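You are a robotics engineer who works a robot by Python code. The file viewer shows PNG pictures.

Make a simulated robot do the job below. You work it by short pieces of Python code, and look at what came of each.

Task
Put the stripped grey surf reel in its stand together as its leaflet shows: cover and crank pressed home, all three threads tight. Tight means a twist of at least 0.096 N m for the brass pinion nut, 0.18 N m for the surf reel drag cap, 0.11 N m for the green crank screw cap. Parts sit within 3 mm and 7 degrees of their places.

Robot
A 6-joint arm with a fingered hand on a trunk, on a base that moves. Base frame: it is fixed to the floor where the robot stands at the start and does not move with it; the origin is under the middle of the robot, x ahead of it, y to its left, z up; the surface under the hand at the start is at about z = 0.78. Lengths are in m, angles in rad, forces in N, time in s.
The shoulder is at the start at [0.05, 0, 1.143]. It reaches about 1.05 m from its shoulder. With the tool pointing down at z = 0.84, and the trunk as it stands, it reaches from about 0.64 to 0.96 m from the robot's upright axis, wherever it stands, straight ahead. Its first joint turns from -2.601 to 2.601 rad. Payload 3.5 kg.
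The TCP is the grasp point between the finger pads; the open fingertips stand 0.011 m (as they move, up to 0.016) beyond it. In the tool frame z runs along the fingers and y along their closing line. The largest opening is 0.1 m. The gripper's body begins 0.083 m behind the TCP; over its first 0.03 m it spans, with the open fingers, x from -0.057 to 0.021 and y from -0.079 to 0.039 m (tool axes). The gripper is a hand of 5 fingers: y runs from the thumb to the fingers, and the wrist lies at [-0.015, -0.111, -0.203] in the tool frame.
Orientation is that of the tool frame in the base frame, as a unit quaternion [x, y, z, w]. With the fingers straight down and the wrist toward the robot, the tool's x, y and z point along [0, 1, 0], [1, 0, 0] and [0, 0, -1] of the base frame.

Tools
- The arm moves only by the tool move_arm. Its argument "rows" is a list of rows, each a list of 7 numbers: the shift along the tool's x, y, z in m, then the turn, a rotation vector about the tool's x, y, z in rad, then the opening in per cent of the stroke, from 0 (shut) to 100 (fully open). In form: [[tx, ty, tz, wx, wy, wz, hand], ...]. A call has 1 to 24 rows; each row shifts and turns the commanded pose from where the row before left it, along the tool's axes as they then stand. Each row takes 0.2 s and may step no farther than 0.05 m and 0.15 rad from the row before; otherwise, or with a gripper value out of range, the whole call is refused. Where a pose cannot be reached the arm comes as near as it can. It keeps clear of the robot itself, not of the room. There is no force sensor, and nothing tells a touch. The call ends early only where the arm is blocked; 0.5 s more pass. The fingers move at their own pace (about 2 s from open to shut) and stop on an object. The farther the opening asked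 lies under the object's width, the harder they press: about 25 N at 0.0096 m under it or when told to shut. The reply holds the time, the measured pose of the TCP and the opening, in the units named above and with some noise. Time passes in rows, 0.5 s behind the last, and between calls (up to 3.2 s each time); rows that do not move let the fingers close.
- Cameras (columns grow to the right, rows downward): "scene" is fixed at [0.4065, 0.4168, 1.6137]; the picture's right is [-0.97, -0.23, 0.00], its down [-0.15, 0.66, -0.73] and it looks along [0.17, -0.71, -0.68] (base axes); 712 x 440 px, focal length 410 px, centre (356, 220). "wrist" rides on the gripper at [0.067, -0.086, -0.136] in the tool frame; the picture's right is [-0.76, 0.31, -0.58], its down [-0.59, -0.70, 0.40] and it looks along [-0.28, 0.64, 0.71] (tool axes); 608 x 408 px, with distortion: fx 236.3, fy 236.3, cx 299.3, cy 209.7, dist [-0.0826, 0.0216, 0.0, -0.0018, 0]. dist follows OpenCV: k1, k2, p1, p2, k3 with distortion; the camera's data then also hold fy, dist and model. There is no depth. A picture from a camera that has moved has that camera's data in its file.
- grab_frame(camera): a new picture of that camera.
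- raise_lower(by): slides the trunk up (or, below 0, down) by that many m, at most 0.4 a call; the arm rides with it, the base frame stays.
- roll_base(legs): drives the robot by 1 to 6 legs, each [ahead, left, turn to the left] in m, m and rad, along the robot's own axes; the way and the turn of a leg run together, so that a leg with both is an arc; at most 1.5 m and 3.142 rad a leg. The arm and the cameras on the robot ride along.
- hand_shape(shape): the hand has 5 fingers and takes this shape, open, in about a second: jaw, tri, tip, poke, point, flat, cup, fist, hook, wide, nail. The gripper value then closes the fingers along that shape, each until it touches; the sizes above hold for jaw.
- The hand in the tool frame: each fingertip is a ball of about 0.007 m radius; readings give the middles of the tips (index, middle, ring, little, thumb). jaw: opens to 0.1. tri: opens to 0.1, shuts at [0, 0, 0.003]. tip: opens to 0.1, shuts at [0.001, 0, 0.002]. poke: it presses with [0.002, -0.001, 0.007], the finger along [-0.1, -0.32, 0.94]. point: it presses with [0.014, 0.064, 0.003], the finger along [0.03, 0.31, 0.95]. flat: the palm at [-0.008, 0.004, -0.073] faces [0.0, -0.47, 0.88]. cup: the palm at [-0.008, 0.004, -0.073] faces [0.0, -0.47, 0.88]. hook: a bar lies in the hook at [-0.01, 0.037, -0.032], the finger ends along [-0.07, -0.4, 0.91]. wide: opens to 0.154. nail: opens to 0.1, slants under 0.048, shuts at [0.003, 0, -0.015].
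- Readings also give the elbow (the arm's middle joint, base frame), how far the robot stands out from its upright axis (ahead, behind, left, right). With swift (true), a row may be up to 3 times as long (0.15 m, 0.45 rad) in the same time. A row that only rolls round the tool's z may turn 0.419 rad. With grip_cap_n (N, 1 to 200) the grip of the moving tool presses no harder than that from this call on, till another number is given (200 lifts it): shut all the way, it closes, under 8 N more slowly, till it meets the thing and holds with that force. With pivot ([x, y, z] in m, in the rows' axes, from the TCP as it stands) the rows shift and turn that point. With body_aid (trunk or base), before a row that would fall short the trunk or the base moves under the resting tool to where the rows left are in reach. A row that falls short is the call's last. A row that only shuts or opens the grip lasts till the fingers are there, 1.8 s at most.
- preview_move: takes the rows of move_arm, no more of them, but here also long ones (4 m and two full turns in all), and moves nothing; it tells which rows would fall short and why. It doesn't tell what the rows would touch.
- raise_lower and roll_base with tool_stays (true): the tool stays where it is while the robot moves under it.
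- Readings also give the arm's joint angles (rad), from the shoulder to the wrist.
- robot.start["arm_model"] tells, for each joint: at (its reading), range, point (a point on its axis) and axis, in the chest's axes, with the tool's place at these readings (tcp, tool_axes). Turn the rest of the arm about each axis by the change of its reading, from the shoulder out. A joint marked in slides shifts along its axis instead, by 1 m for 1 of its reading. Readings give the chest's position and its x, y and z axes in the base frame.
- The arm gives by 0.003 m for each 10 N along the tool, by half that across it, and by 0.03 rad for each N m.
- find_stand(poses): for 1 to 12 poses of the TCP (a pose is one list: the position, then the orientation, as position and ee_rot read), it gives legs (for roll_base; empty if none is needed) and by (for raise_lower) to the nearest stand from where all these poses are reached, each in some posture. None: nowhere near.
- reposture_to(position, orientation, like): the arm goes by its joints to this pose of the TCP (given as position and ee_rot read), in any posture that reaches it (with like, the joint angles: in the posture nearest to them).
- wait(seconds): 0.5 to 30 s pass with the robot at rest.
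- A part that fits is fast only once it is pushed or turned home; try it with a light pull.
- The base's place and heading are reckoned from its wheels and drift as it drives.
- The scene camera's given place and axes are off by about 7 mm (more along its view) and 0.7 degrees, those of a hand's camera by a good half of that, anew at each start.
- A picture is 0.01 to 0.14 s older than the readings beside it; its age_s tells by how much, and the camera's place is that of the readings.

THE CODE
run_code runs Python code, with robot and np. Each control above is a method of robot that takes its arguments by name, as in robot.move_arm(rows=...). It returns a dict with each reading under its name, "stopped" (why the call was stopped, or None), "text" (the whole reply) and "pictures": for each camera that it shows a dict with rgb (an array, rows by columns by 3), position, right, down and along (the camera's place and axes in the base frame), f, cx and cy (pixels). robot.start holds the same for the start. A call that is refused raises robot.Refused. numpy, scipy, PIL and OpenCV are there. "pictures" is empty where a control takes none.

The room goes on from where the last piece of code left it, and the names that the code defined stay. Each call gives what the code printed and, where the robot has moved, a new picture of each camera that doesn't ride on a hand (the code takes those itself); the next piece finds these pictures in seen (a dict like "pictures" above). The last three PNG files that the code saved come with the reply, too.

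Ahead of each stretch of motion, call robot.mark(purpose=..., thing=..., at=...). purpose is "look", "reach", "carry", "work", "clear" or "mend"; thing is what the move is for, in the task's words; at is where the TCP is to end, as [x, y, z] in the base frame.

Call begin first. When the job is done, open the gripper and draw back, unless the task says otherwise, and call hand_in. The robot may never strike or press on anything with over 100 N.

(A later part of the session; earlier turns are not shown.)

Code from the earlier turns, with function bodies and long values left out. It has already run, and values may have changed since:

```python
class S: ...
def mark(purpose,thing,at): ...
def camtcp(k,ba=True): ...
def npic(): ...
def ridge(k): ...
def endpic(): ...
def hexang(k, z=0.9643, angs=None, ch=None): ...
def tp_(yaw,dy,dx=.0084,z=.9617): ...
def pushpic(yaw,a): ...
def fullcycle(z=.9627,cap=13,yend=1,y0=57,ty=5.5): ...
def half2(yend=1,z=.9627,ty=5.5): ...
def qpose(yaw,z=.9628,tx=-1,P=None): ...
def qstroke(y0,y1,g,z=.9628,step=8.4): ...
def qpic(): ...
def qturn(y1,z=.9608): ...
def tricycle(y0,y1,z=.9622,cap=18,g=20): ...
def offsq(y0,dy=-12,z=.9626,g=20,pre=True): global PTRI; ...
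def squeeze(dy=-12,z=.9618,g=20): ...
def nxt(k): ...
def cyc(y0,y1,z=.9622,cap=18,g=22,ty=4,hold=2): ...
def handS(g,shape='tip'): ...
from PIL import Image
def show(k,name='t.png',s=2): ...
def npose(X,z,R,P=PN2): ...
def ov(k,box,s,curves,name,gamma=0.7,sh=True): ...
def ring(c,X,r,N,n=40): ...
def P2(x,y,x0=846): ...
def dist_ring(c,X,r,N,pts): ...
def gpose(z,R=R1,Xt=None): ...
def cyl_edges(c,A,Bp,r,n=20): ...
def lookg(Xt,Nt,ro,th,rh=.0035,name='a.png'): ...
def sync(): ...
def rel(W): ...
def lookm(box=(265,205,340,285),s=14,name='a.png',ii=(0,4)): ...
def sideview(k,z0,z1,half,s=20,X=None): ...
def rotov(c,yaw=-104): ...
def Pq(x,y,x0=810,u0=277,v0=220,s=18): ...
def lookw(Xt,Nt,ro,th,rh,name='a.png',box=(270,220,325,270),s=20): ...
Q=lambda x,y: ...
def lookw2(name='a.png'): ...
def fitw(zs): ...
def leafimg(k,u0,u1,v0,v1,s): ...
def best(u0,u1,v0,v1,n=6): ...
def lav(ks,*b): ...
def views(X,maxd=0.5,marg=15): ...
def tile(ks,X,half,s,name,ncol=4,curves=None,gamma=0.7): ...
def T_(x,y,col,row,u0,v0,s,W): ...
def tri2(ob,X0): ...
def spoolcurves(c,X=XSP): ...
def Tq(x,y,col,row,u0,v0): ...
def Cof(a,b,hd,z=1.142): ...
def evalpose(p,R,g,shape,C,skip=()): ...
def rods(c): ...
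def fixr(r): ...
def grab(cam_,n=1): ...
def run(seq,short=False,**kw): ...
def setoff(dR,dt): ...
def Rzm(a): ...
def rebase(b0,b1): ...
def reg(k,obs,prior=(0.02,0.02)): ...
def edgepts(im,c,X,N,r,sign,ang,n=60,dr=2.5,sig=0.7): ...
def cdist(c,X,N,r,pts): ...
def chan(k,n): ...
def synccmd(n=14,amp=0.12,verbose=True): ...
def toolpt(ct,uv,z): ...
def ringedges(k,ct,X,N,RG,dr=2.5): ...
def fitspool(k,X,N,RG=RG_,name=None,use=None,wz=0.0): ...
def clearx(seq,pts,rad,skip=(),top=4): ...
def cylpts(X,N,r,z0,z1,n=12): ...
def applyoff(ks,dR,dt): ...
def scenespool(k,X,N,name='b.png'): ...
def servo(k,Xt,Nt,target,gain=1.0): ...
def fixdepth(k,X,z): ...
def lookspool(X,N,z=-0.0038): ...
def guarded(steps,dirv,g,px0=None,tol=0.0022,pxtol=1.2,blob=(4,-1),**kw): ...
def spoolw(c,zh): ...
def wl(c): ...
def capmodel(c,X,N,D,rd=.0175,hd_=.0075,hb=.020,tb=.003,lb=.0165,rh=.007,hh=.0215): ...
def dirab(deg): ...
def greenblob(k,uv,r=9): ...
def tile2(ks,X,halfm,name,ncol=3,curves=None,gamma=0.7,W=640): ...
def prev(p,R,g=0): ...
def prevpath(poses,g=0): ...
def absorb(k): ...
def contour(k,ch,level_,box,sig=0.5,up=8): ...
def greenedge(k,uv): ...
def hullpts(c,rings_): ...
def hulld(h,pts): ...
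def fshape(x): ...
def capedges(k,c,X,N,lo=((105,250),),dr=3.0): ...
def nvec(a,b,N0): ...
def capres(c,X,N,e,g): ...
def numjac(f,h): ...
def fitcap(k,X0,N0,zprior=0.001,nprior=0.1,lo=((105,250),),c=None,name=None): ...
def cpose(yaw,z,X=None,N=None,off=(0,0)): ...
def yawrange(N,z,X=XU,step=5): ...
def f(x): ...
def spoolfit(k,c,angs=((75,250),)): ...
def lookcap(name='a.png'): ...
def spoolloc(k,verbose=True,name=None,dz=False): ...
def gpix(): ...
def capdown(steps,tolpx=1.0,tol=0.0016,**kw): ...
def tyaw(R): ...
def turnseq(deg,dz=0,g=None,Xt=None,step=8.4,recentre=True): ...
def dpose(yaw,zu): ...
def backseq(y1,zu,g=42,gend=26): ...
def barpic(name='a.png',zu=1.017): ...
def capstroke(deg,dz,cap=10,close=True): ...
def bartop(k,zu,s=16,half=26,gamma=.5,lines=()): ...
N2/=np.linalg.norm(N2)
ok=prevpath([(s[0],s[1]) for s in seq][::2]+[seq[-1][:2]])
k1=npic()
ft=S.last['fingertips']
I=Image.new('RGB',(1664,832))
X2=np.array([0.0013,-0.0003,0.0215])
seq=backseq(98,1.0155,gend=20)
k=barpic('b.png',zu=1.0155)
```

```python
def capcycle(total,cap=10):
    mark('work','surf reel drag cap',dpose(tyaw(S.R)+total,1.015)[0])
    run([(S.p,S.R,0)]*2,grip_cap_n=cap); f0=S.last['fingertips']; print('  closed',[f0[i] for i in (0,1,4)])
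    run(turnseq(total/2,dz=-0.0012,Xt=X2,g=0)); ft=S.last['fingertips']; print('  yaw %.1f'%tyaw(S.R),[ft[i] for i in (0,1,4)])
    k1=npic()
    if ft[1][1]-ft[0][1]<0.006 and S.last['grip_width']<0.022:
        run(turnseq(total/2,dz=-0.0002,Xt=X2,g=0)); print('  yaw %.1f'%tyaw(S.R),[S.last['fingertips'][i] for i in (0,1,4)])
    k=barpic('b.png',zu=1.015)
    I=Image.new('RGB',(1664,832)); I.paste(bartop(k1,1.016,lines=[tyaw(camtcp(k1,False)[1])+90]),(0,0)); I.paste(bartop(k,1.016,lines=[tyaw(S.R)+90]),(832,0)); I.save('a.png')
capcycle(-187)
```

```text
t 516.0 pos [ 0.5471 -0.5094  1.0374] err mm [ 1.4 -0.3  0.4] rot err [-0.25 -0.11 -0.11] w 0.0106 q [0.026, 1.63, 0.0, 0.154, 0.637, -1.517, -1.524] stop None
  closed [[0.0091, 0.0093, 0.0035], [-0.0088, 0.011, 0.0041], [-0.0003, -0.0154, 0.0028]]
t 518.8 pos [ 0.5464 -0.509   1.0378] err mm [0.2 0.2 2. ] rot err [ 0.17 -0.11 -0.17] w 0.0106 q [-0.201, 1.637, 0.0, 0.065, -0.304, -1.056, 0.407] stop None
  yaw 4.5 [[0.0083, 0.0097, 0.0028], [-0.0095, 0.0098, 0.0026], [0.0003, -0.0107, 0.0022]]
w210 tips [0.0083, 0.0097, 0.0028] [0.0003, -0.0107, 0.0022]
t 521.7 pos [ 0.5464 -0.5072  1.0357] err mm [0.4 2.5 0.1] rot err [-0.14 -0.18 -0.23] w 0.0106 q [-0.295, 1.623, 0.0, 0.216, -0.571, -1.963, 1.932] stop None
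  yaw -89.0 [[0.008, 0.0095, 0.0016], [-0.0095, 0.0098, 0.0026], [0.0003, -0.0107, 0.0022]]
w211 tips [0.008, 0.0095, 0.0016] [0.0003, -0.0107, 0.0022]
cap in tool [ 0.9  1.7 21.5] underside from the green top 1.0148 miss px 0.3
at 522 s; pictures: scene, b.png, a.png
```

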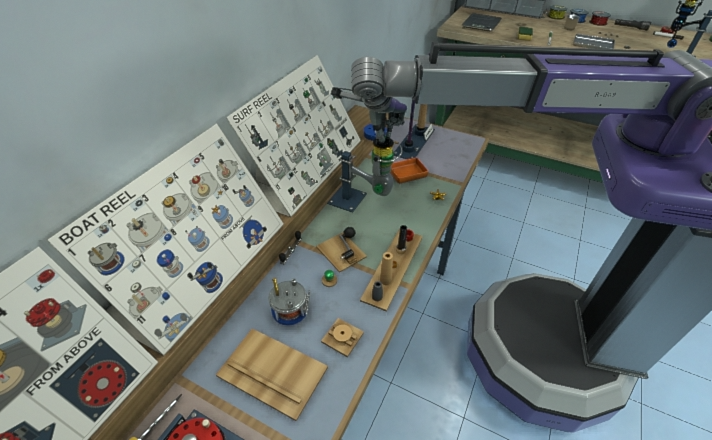

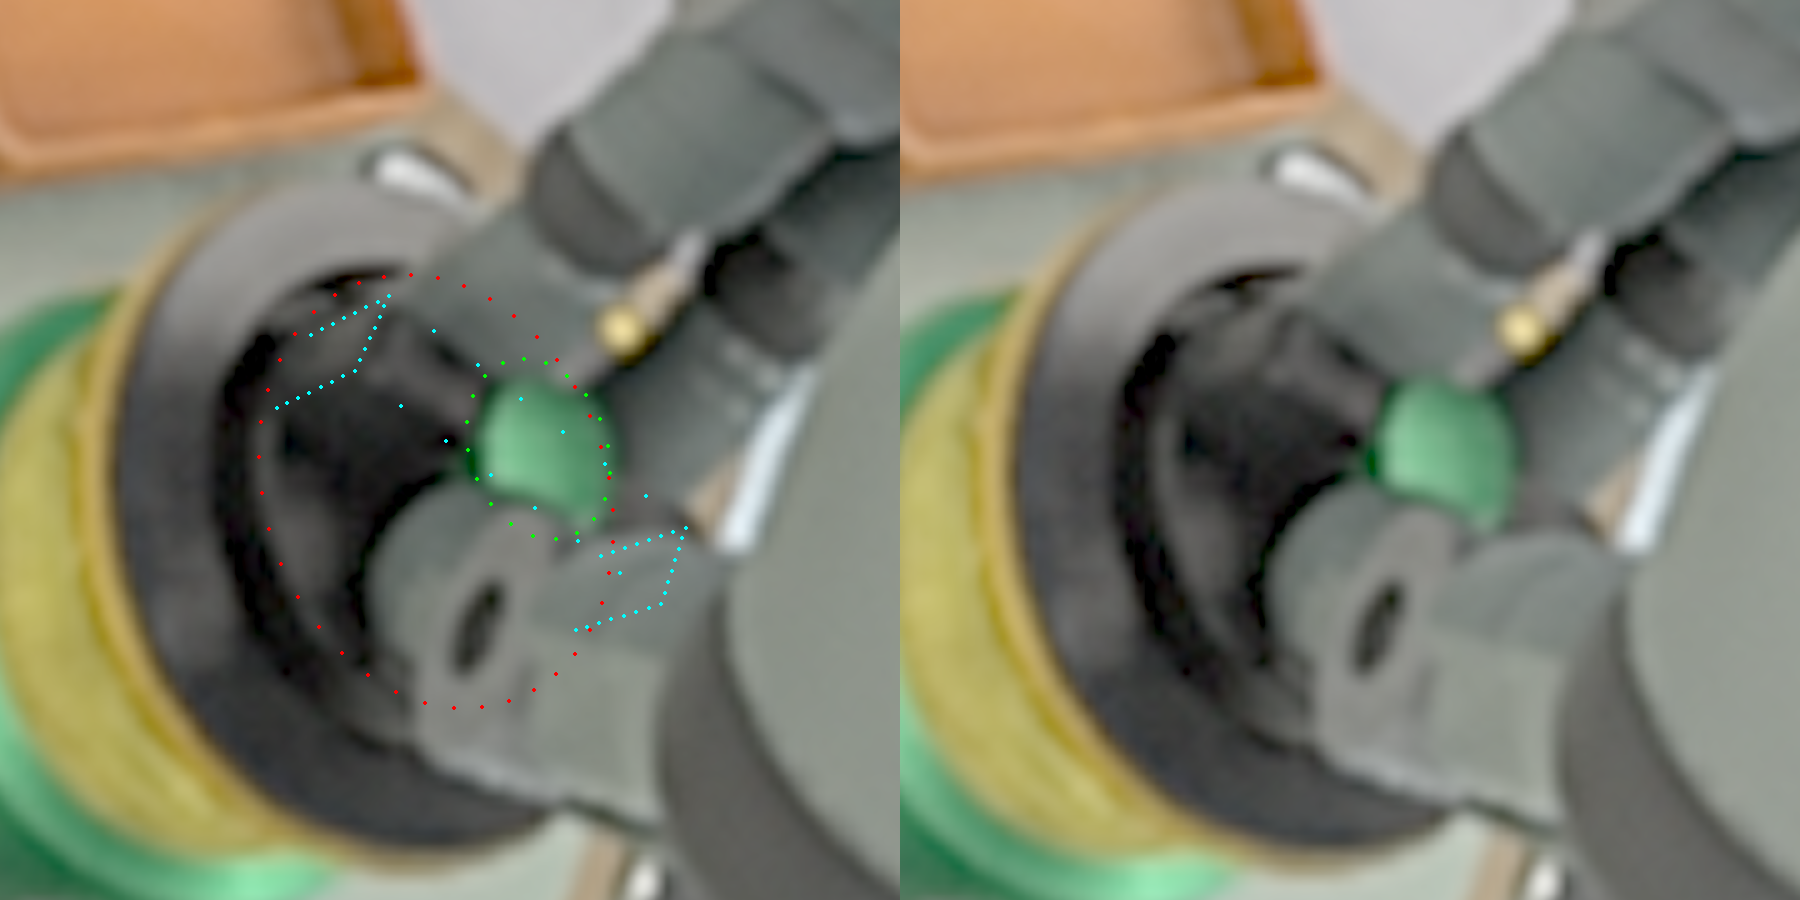

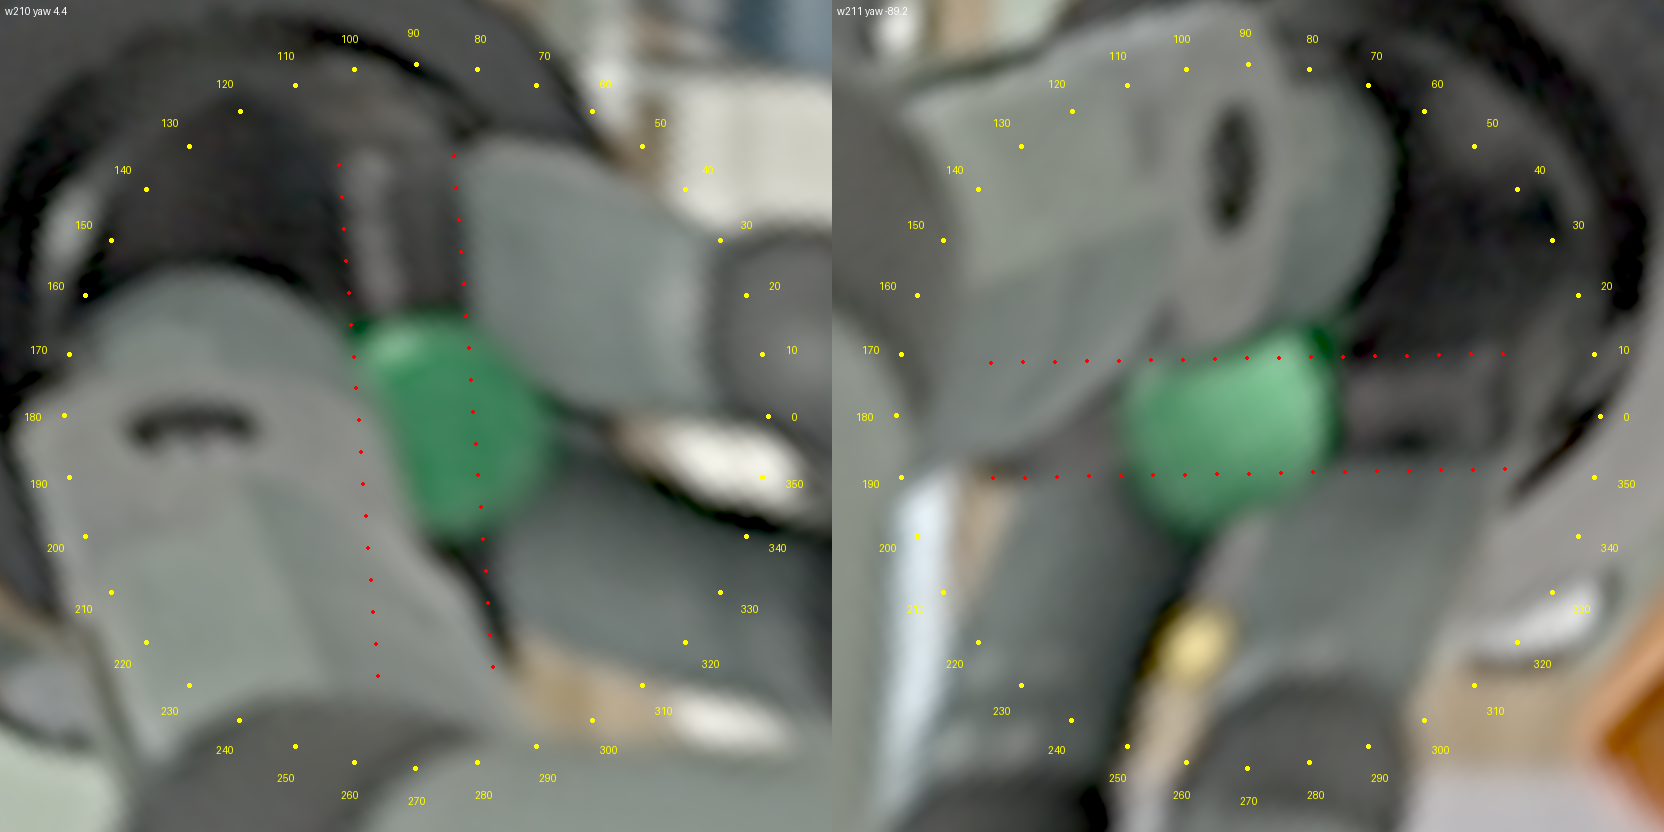

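```python
run([(S.p,S.R,42)])
seq=backseq(93,1.0148,gend=20); run(seq)
k=barpic('c.png',zu=1.015)
capcycle(-182)
```

```text
t 523.4 pos [ 0.5462 -0.5097  1.036 ] err mm [0.2 0.  0.4] rot err [-0.24 -0.06 -0.11] w 0.0424 q [-0.293, 1.621, 0.0, 0.218, -0.571, -1.963, 1.929] stop None
t 528.3 pos [ 0.548  -0.5087  1.0368] err mm [2.3 0.4 0.5] rot err [ 0.13 -0.27 -0.04] w 0.0266 q [0.028, 1.628, 0.0, 0.145, 0.632, -1.464, -1.457] stop None
w212 tips [0.0078, 0.018, 0.0038] [-0.0004, -0.0186, 0.0022]
cap in tool [ 2.8 -0.9 21.3] underside from the green top 1.0152 miss px 0.3
t 531.0 pos [ 0.5471 -0.5099  1.0367] err mm [ 1.4 -0.8  0.4] rot err [ 0.03 -0.14 -0.04] w 0.0069 q [0.026, 1.63, 0.0, 0.147, 0.63, -1.468, -1.456] stop None
  closed [[0.0077, 0.0097, 0.0024], [-0.0082, 0.0077, 0.004], [0.0001, -0.0128, 0.0024]]
t 533.8 pos [ 0.5458 -0.5096  1.0356] err mm [-0.4 -0.3  0.5] rot err [-0.24 -0.07 -0.12] w 0.0089 q [-0.209, 1.637, 0.0, 0.068, -0.339, -1.073, 0.463] stop None
  yaw 2.0 [[0.0077, 0.0097, 0.0024], [-0.0069, 0.0069, 0.0043], [0.0013, -0.0129, 0.0027]]
w213 tips [0.0077, 0.0097, 0.0024] [0.0013, -0.0129, 0.0027]
t 536.3 pos [ 0.5438 -0.5092  1.0368] err mm [-2.2  0.5  1.9] rot err [-0.37 -0.27  0.  ] w 0.008 q [-0.297, 1.621, 0.0, 0.216, -0.574, -1.962, 1.93] stop None
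  yaw -89.0 [[0.0077, 0.0097, 0.0024], [-0.0089, 0.0072, 0.0041], [0.0008, -0.0104, 0.0017]]
w214 tips [0.0077, 0.0097, 0.0024] [0.0008, -0.0104, 0.0017]
cap in tool [ 1.8  1.4 21.9] underside from the green top 1.0137 miss px 0.1
at 536 s; pictures: scene, c.png, b.png, a.png
```

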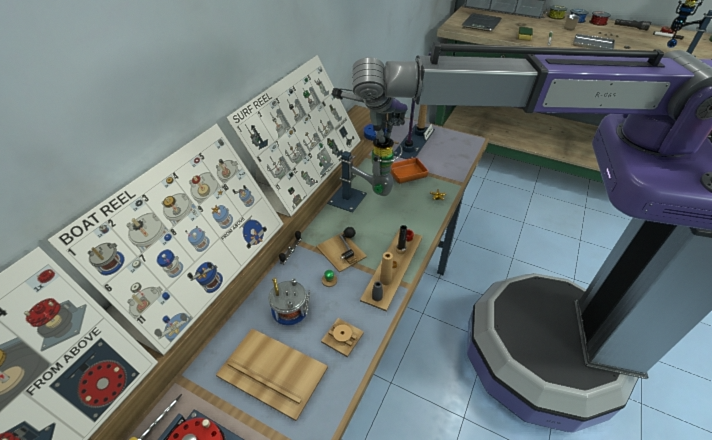

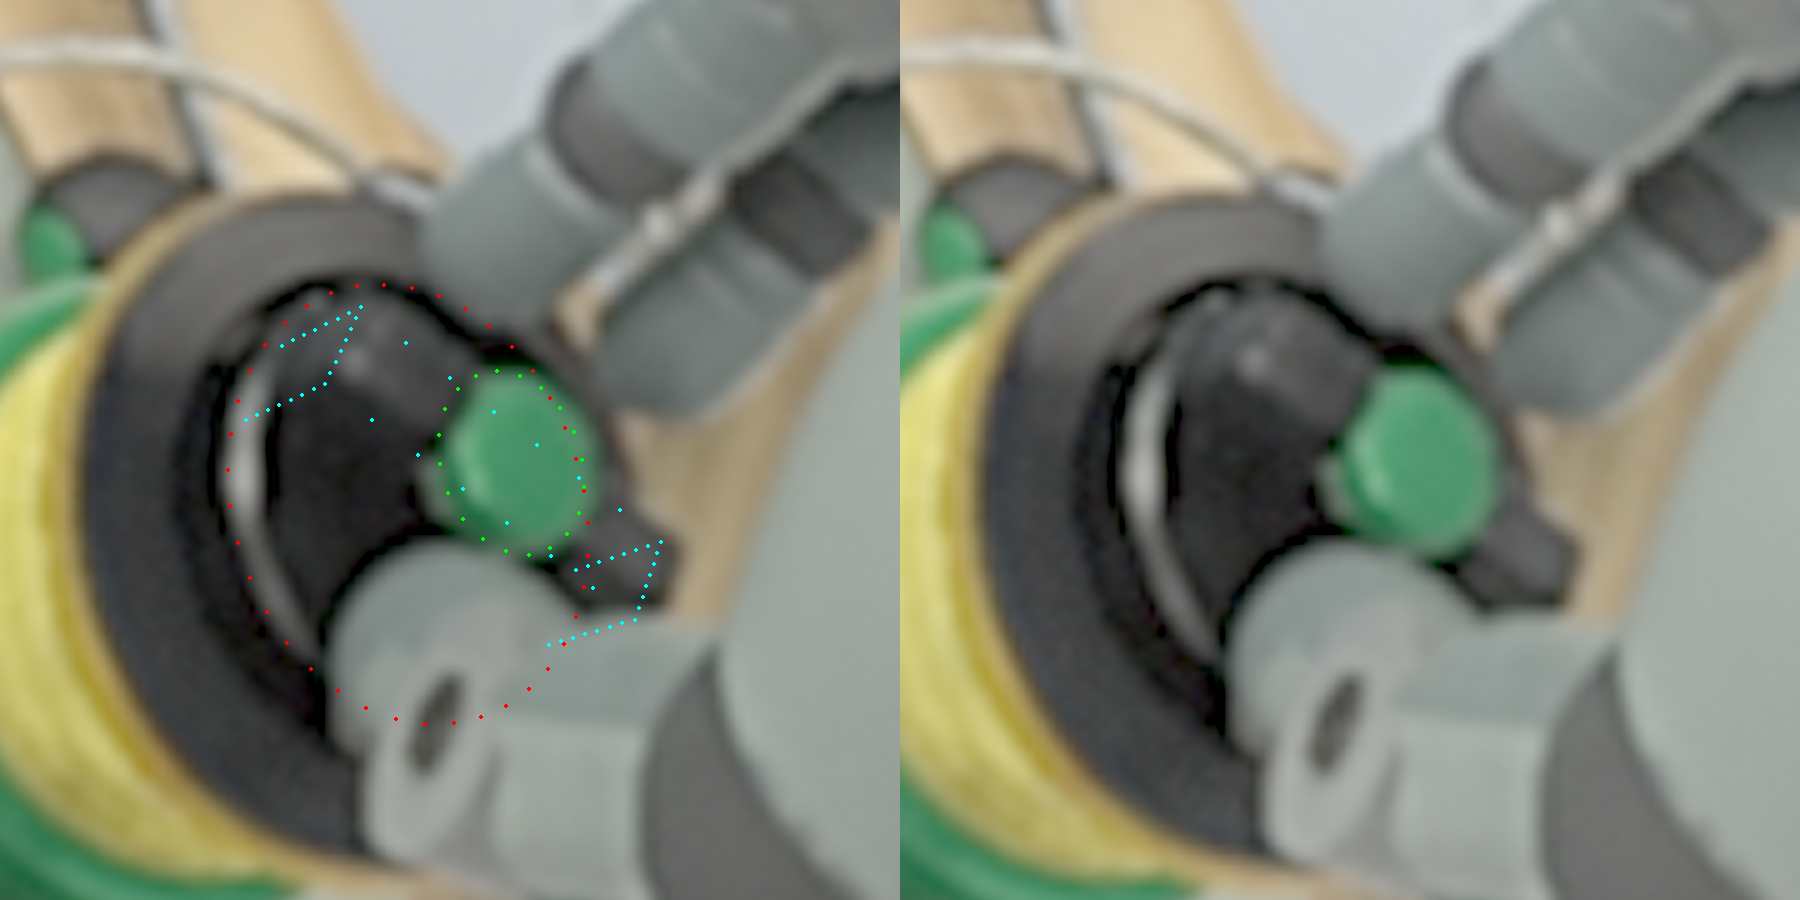

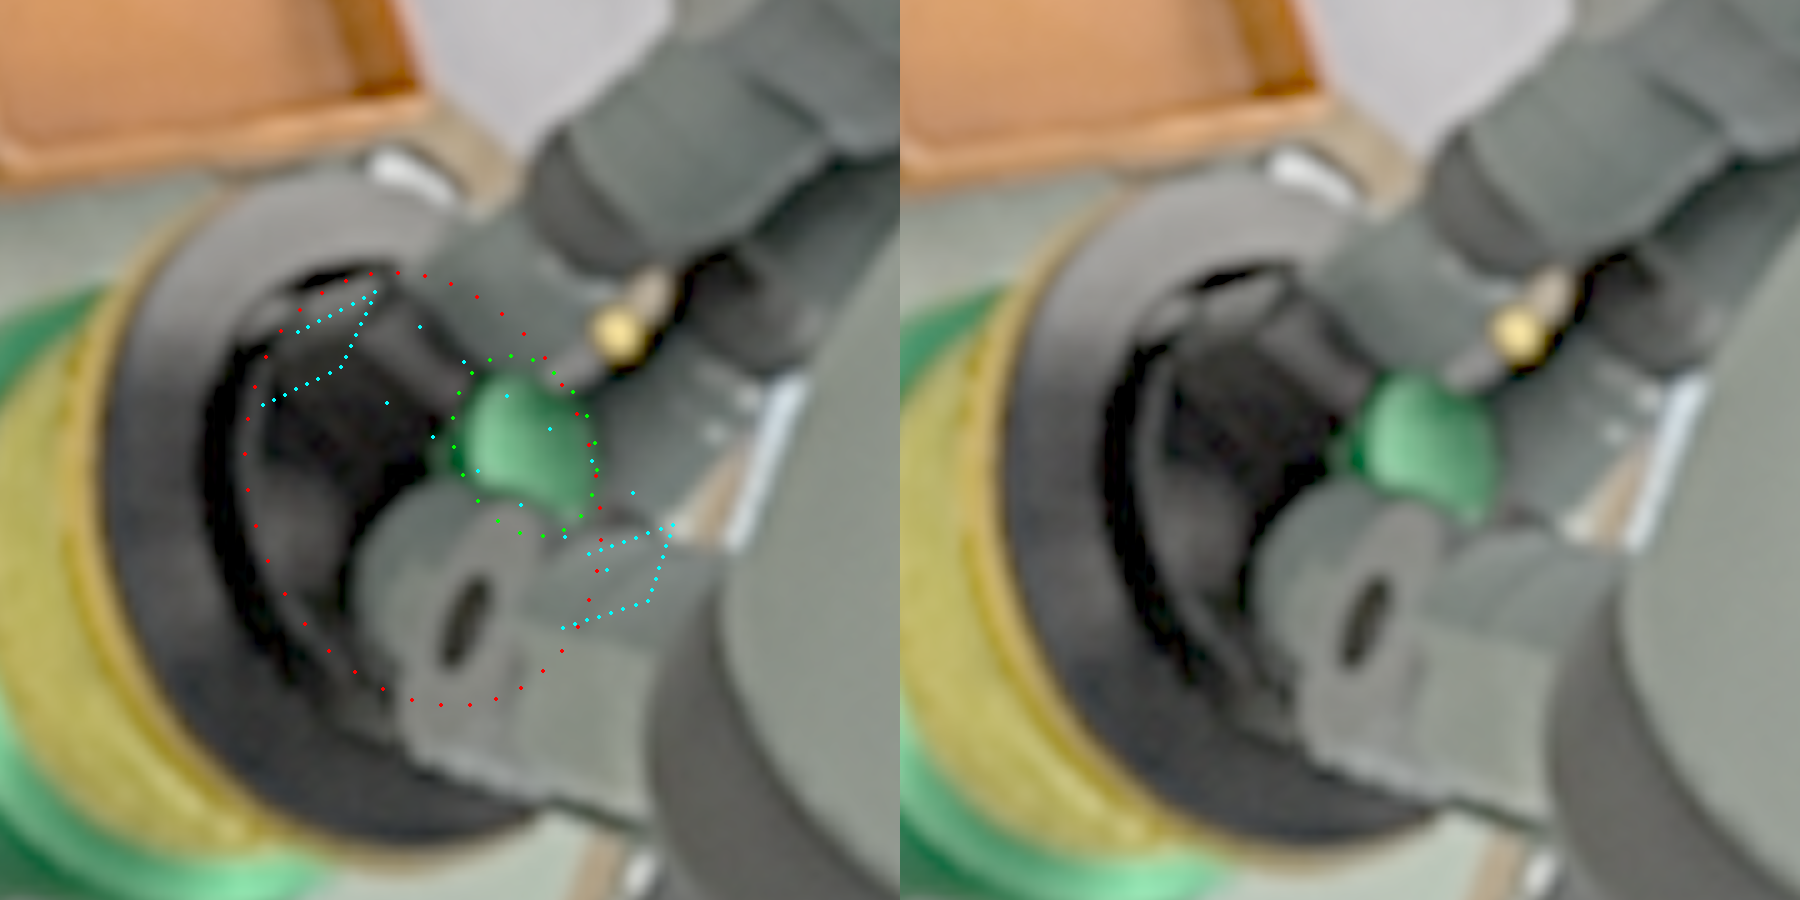

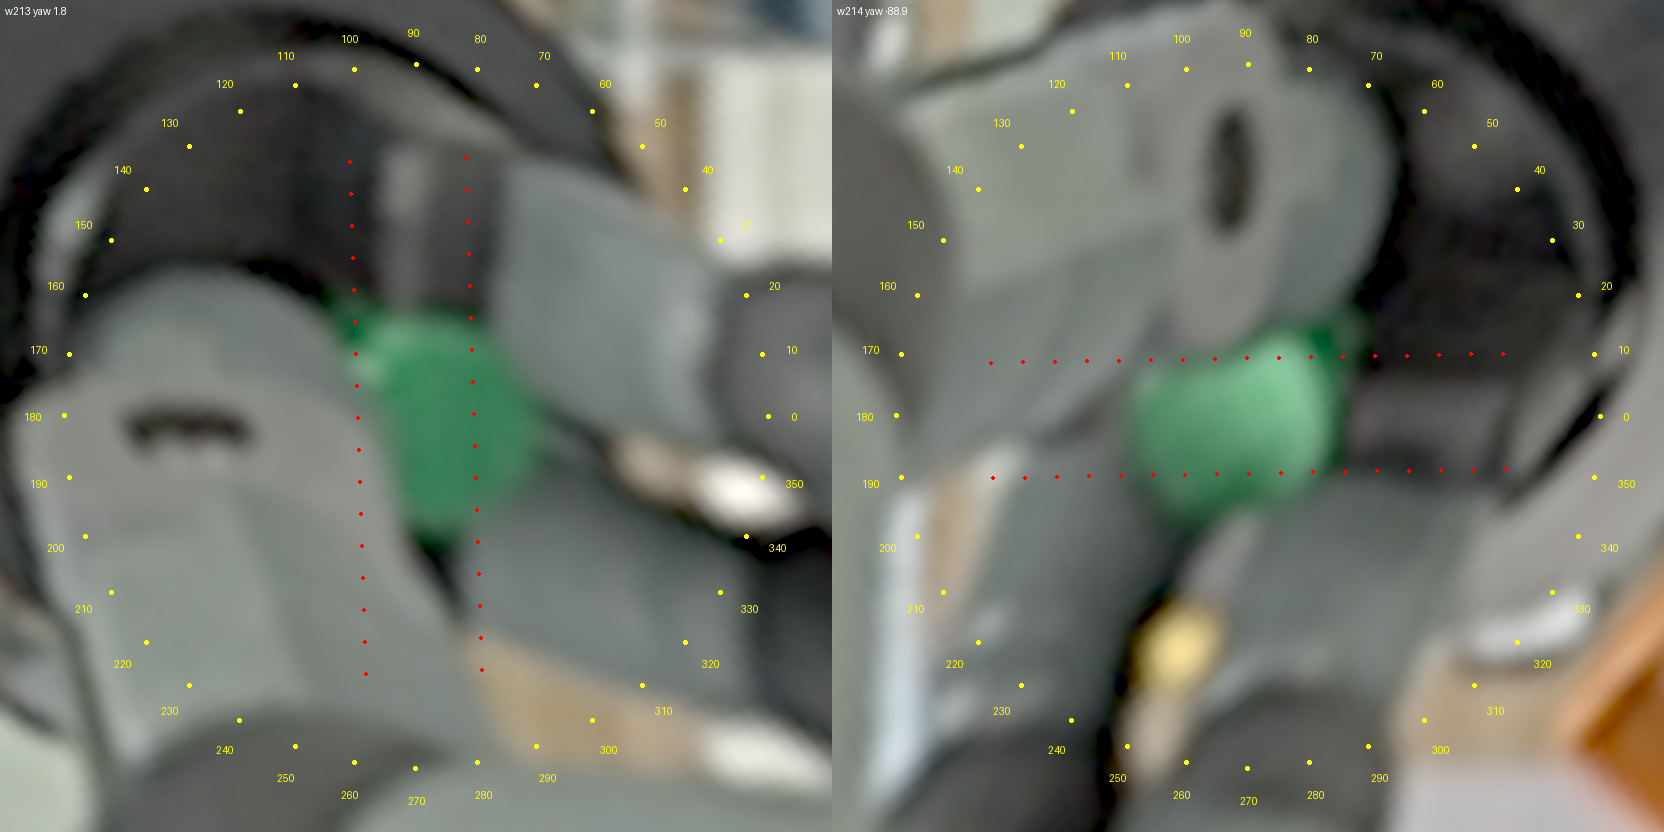

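```python
run([(S.p,S.R,42)])
seq=backseq(88,1.0141,gend=20); run(seq)
k=barpic('c.png',zu=1.0145)
capcycle(-177)
```

```text
t 538.1 pos [ 0.5479 -0.508   1.0362] err mm [1.9 1.7 1.3] rot err [-0.36 -0.16  0.  ] w 0.0445 q [-0.295, 1.621, 0.0, 0.216, -0.574, -1.96, 1.93] stop None
t 543.0 pos [ 0.5463 -0.5085  1.0369] err mm [0.5 0.6 1.3] rot err [ 0.07 -0.17  0.11] w 0.0249 q [0.024, 1.63, 0.0, 0.136, 0.62, -1.415, -1.382] stop None
w215 tips [0.0083, 0.0181, 0.0032] [0.0002, -0.0191, 0.0026]
cap in tool [ 1.9 -0.4 22.6] underside from the green top 1.0148 miss px 0.1
t 544.6 pos [ 0.5465 -0.5086  1.037 ] err mm [0.7 0.5 1.4] rot err [-0.04 -0.16  0.11] w 0.0086 q [0.024, 1.63, 0.0, 0.136, 0.618, -1.415, -1.382] stop None
  closed [[0.0082, 0.0102, 0.0033], [-0.008, 0.0085, 0.0042], [0.0004, -0.0128, 0.0025]]
t 547.3 pos [ 0.5466 -0.5088  1.0368] err mm [0.4 0.5 2.4] rot err [ 0.2  -0.37  0.02] w 0.004 q [-0.216, 1.635, 0.0, 0.07, -0.365, -1.084, 0.517] stop None
  yaw -0.5 [[0.0093, 0.0074, 0.002], [-0.0091, 0.0078, 0.0037], [0.0, -0.0116, 0.0033]]
w216 tips [0.0093, 0.0074, 0.002] [0.0, -0.0116, 0.0033]
t 550.0 pos [ 0.5459 -0.5094  1.0354] err mm [-0.1  0.3  1.2] rot err [-0.25 -0.28  0.11] w 0.0053 q [-0.295, 1.621, 0.0, 0.216, -0.574, -1.96, 1.929] stop None
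  yaw -89.0 [[0.0084, 0.0082, 0.0033], [-0.0093, 0.0089, 0.0035], [-0.0002, -0.0123, 0.0022]]
w217 tips [0.0084, 0.0082, 0.0033] [-0.0002, -0.0123, 0.0022]
cap in tool [ 1.   1.1 21.6] underside from the green top 1.0140 miss px 0.2
at 550 s; pictures: scene, c.png, b.png, a.png
```

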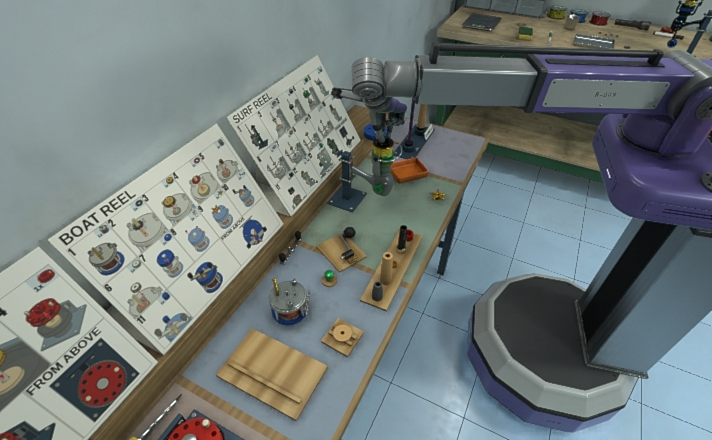

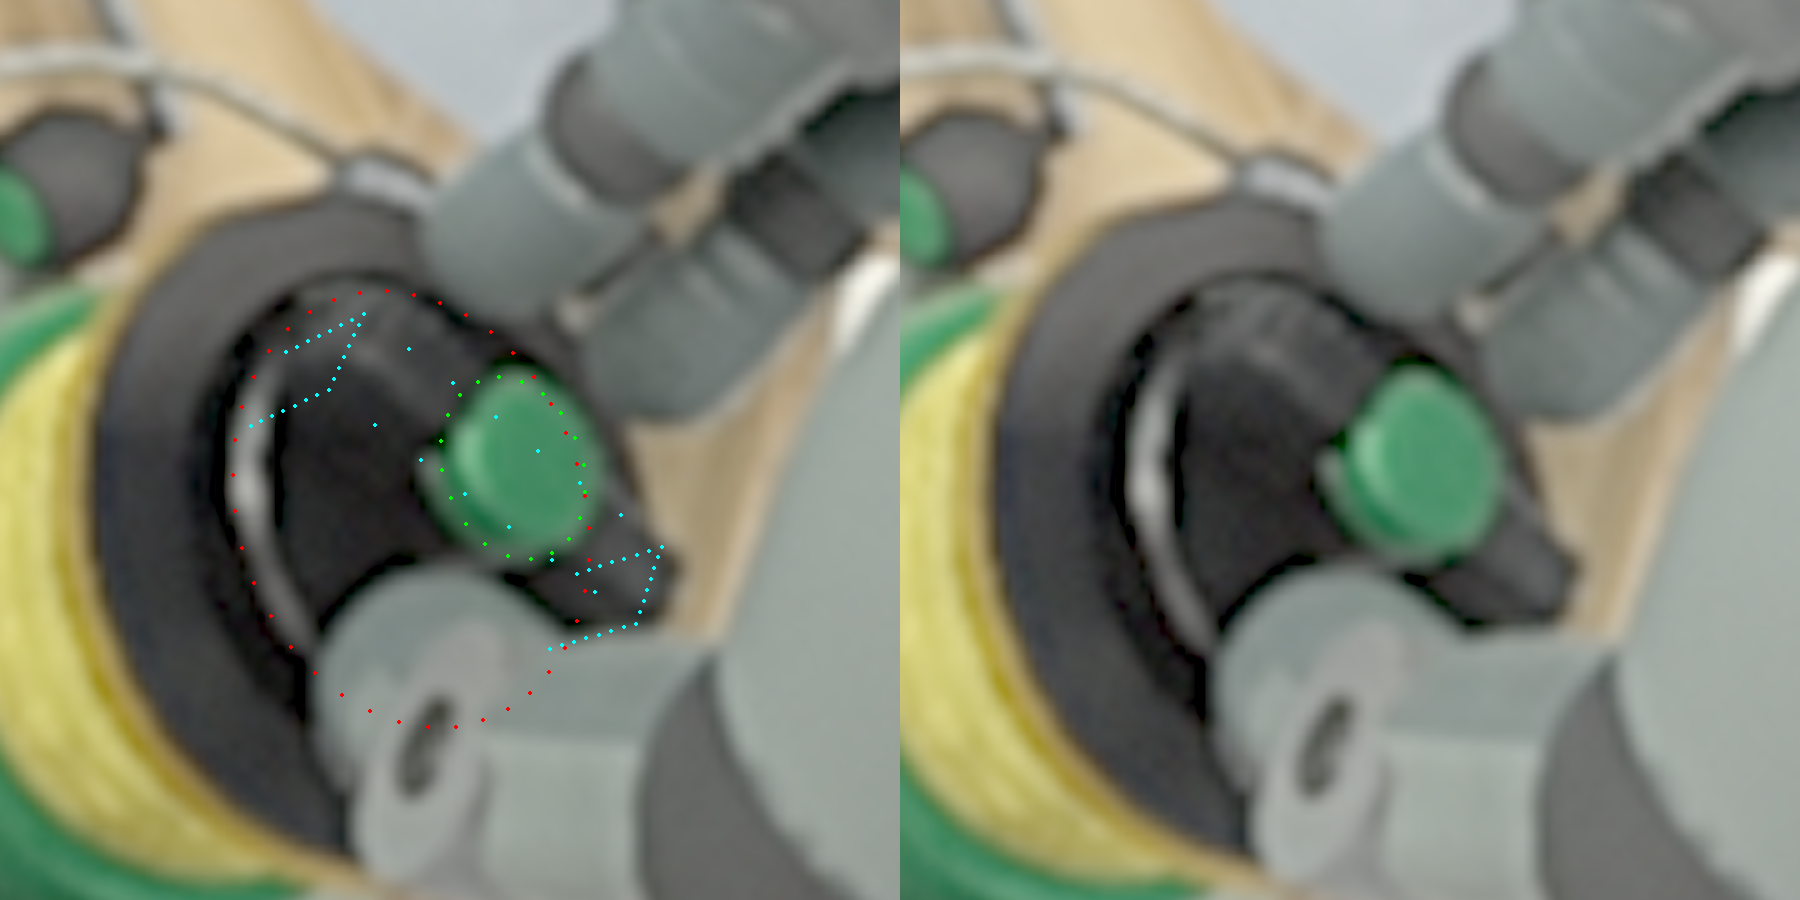

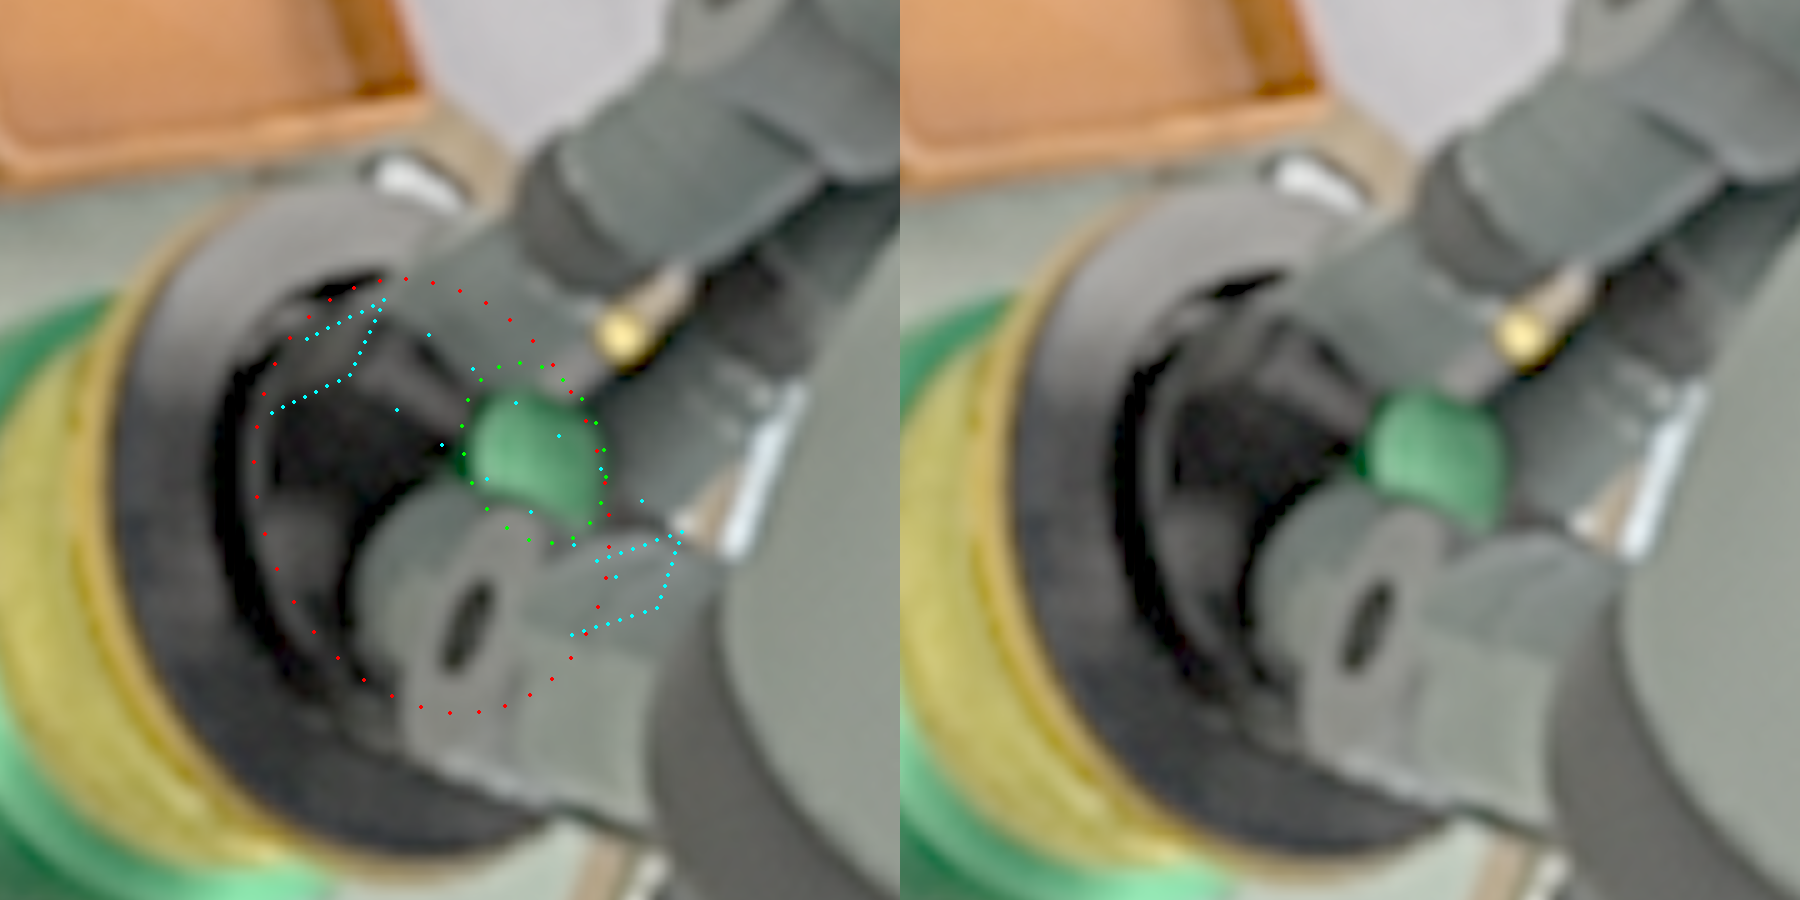

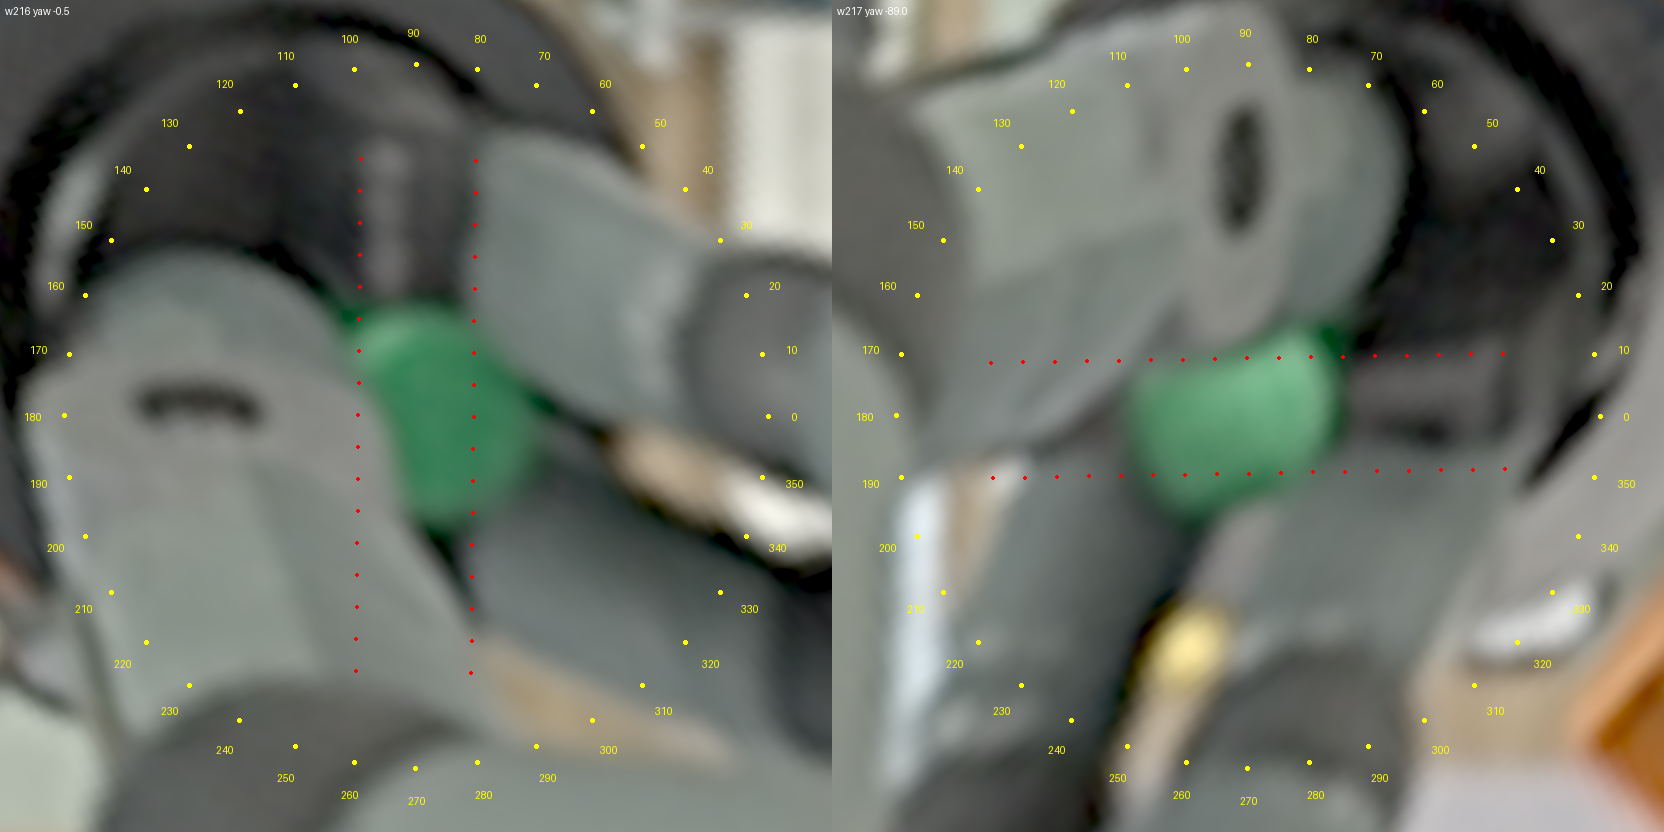

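```python
run([(S.p,S.R,42)])
seq=backseq(92,1.0133,gend=16); run(seq)
k=barpic('c.png',zu=1.014)
mark('work','surf reel drag cap',dpose(-89,1.0125)[0])
run([(S.p,S.R,0)]*2,grip_cap_n=5); f0=S.last['fingertips']; print('  closed',[f0[i] for i in (0,1,4)])
ks=[]
for i in range(4):
    run(turnseq(-45,dz=-0.0015 if i==0 else 0,Xt=X2,g=0),grip_cap_n=5 if i==0 else 10); ft=S.last['fingertips']; print('  yaw %.1f'%tyaw(S.R),[ft[j] for j in (0,1,4)])
    ks.append(npic())
    if (ft[1][1]-ft[0][1])-(f0[1][1]-f0[0][1])>0.004: break
I=Image.new('RGB',(1664,1664))
for i,k in enumerate(ks): I.paste(bartop(k,1.015,lines=[tyaw(camtcp(k,False)[1])+90]),(832*(i%2),832*(i//2)))
I.save('a.png')
```

```text
t 552.0 pos [ 0.5471 -0.509   1.0356] err mm [1.1 0.7 1.4] rot err [-0.12 -0.18  0.22] w 0.0409 q [-0.293, 1.621, 0.0, 0.216, -0.572, -1.958, 1.927] stop None
t 556.9 pos [ 0.5476 -0.5111  1.0365] err mm [ 1.8 -2.   1.7] rot err [ 0.17 -0.16  0.15] w 0.019 q [0.028, 1.63, 0.0, 0.143, 0.632, -1.459, -1.445] stop None
w218 tips [0.0092, 0.0155, 0.0041] [-0.0004, -0.0183, 0.0034]
cap in tool [ 2.4  0.2 22.7] underside from the green top 1.0140 miss px 0.2
t 558.5 pos [ 0.5477 -0.511   1.0364] err mm [ 1.9 -1.9  1.6] rot err [ 0.2   0.07 -0.08] w 0.0067 q [0.028, 1.628, 0.0, 0.143, 0.632, -1.459, -1.442] stop None
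  closed [[0.0086, 0.0109, 0.0029], [-0.0092, 0.0094, 0.0042], [-0.0001, -0.0123, 0.0029]]
t 560.1 pos [ 0.5465 -0.5085  1.0369] err mm [0.5 0.6 3.6] rot err [ 0.16  0.13 -0.05] w 0.007 q [-0.054, 1.635, 0.0, 0.075, 0.305, -1.056, -0.625] stop None
  yaw 47.0 [[0.0074, 0.0108, 0.0025], [-0.0085, 0.012, 0.0053], [-0.0019, -0.0127, 0.003]]
w219 tips [0.0074, 0.0108, 0.0025] [-0.0019, -0.0127, 0.003]
t 561.9 pos [ 0.5483 -0.5057  1.0372] err mm [2.1 3.6 3.9] rot err [-0.11 -0.39  0.62] w 0.0057 q [-0.211, 1.635, 0.0, 0.068, -0.333, -1.063, 0.454] stop None
  yaw 2.0 [[0.0062, 0.0062, 0.0031], [-0.009, 0.0139, 0.0055], [-0.0019, -0.0127, 0.003]]
w220 tips [0.0062, 0.0062, 0.0031] [-0.0019, -0.0127, 0.003]
at 562 s; pictures: scene, c.png, a.png
```

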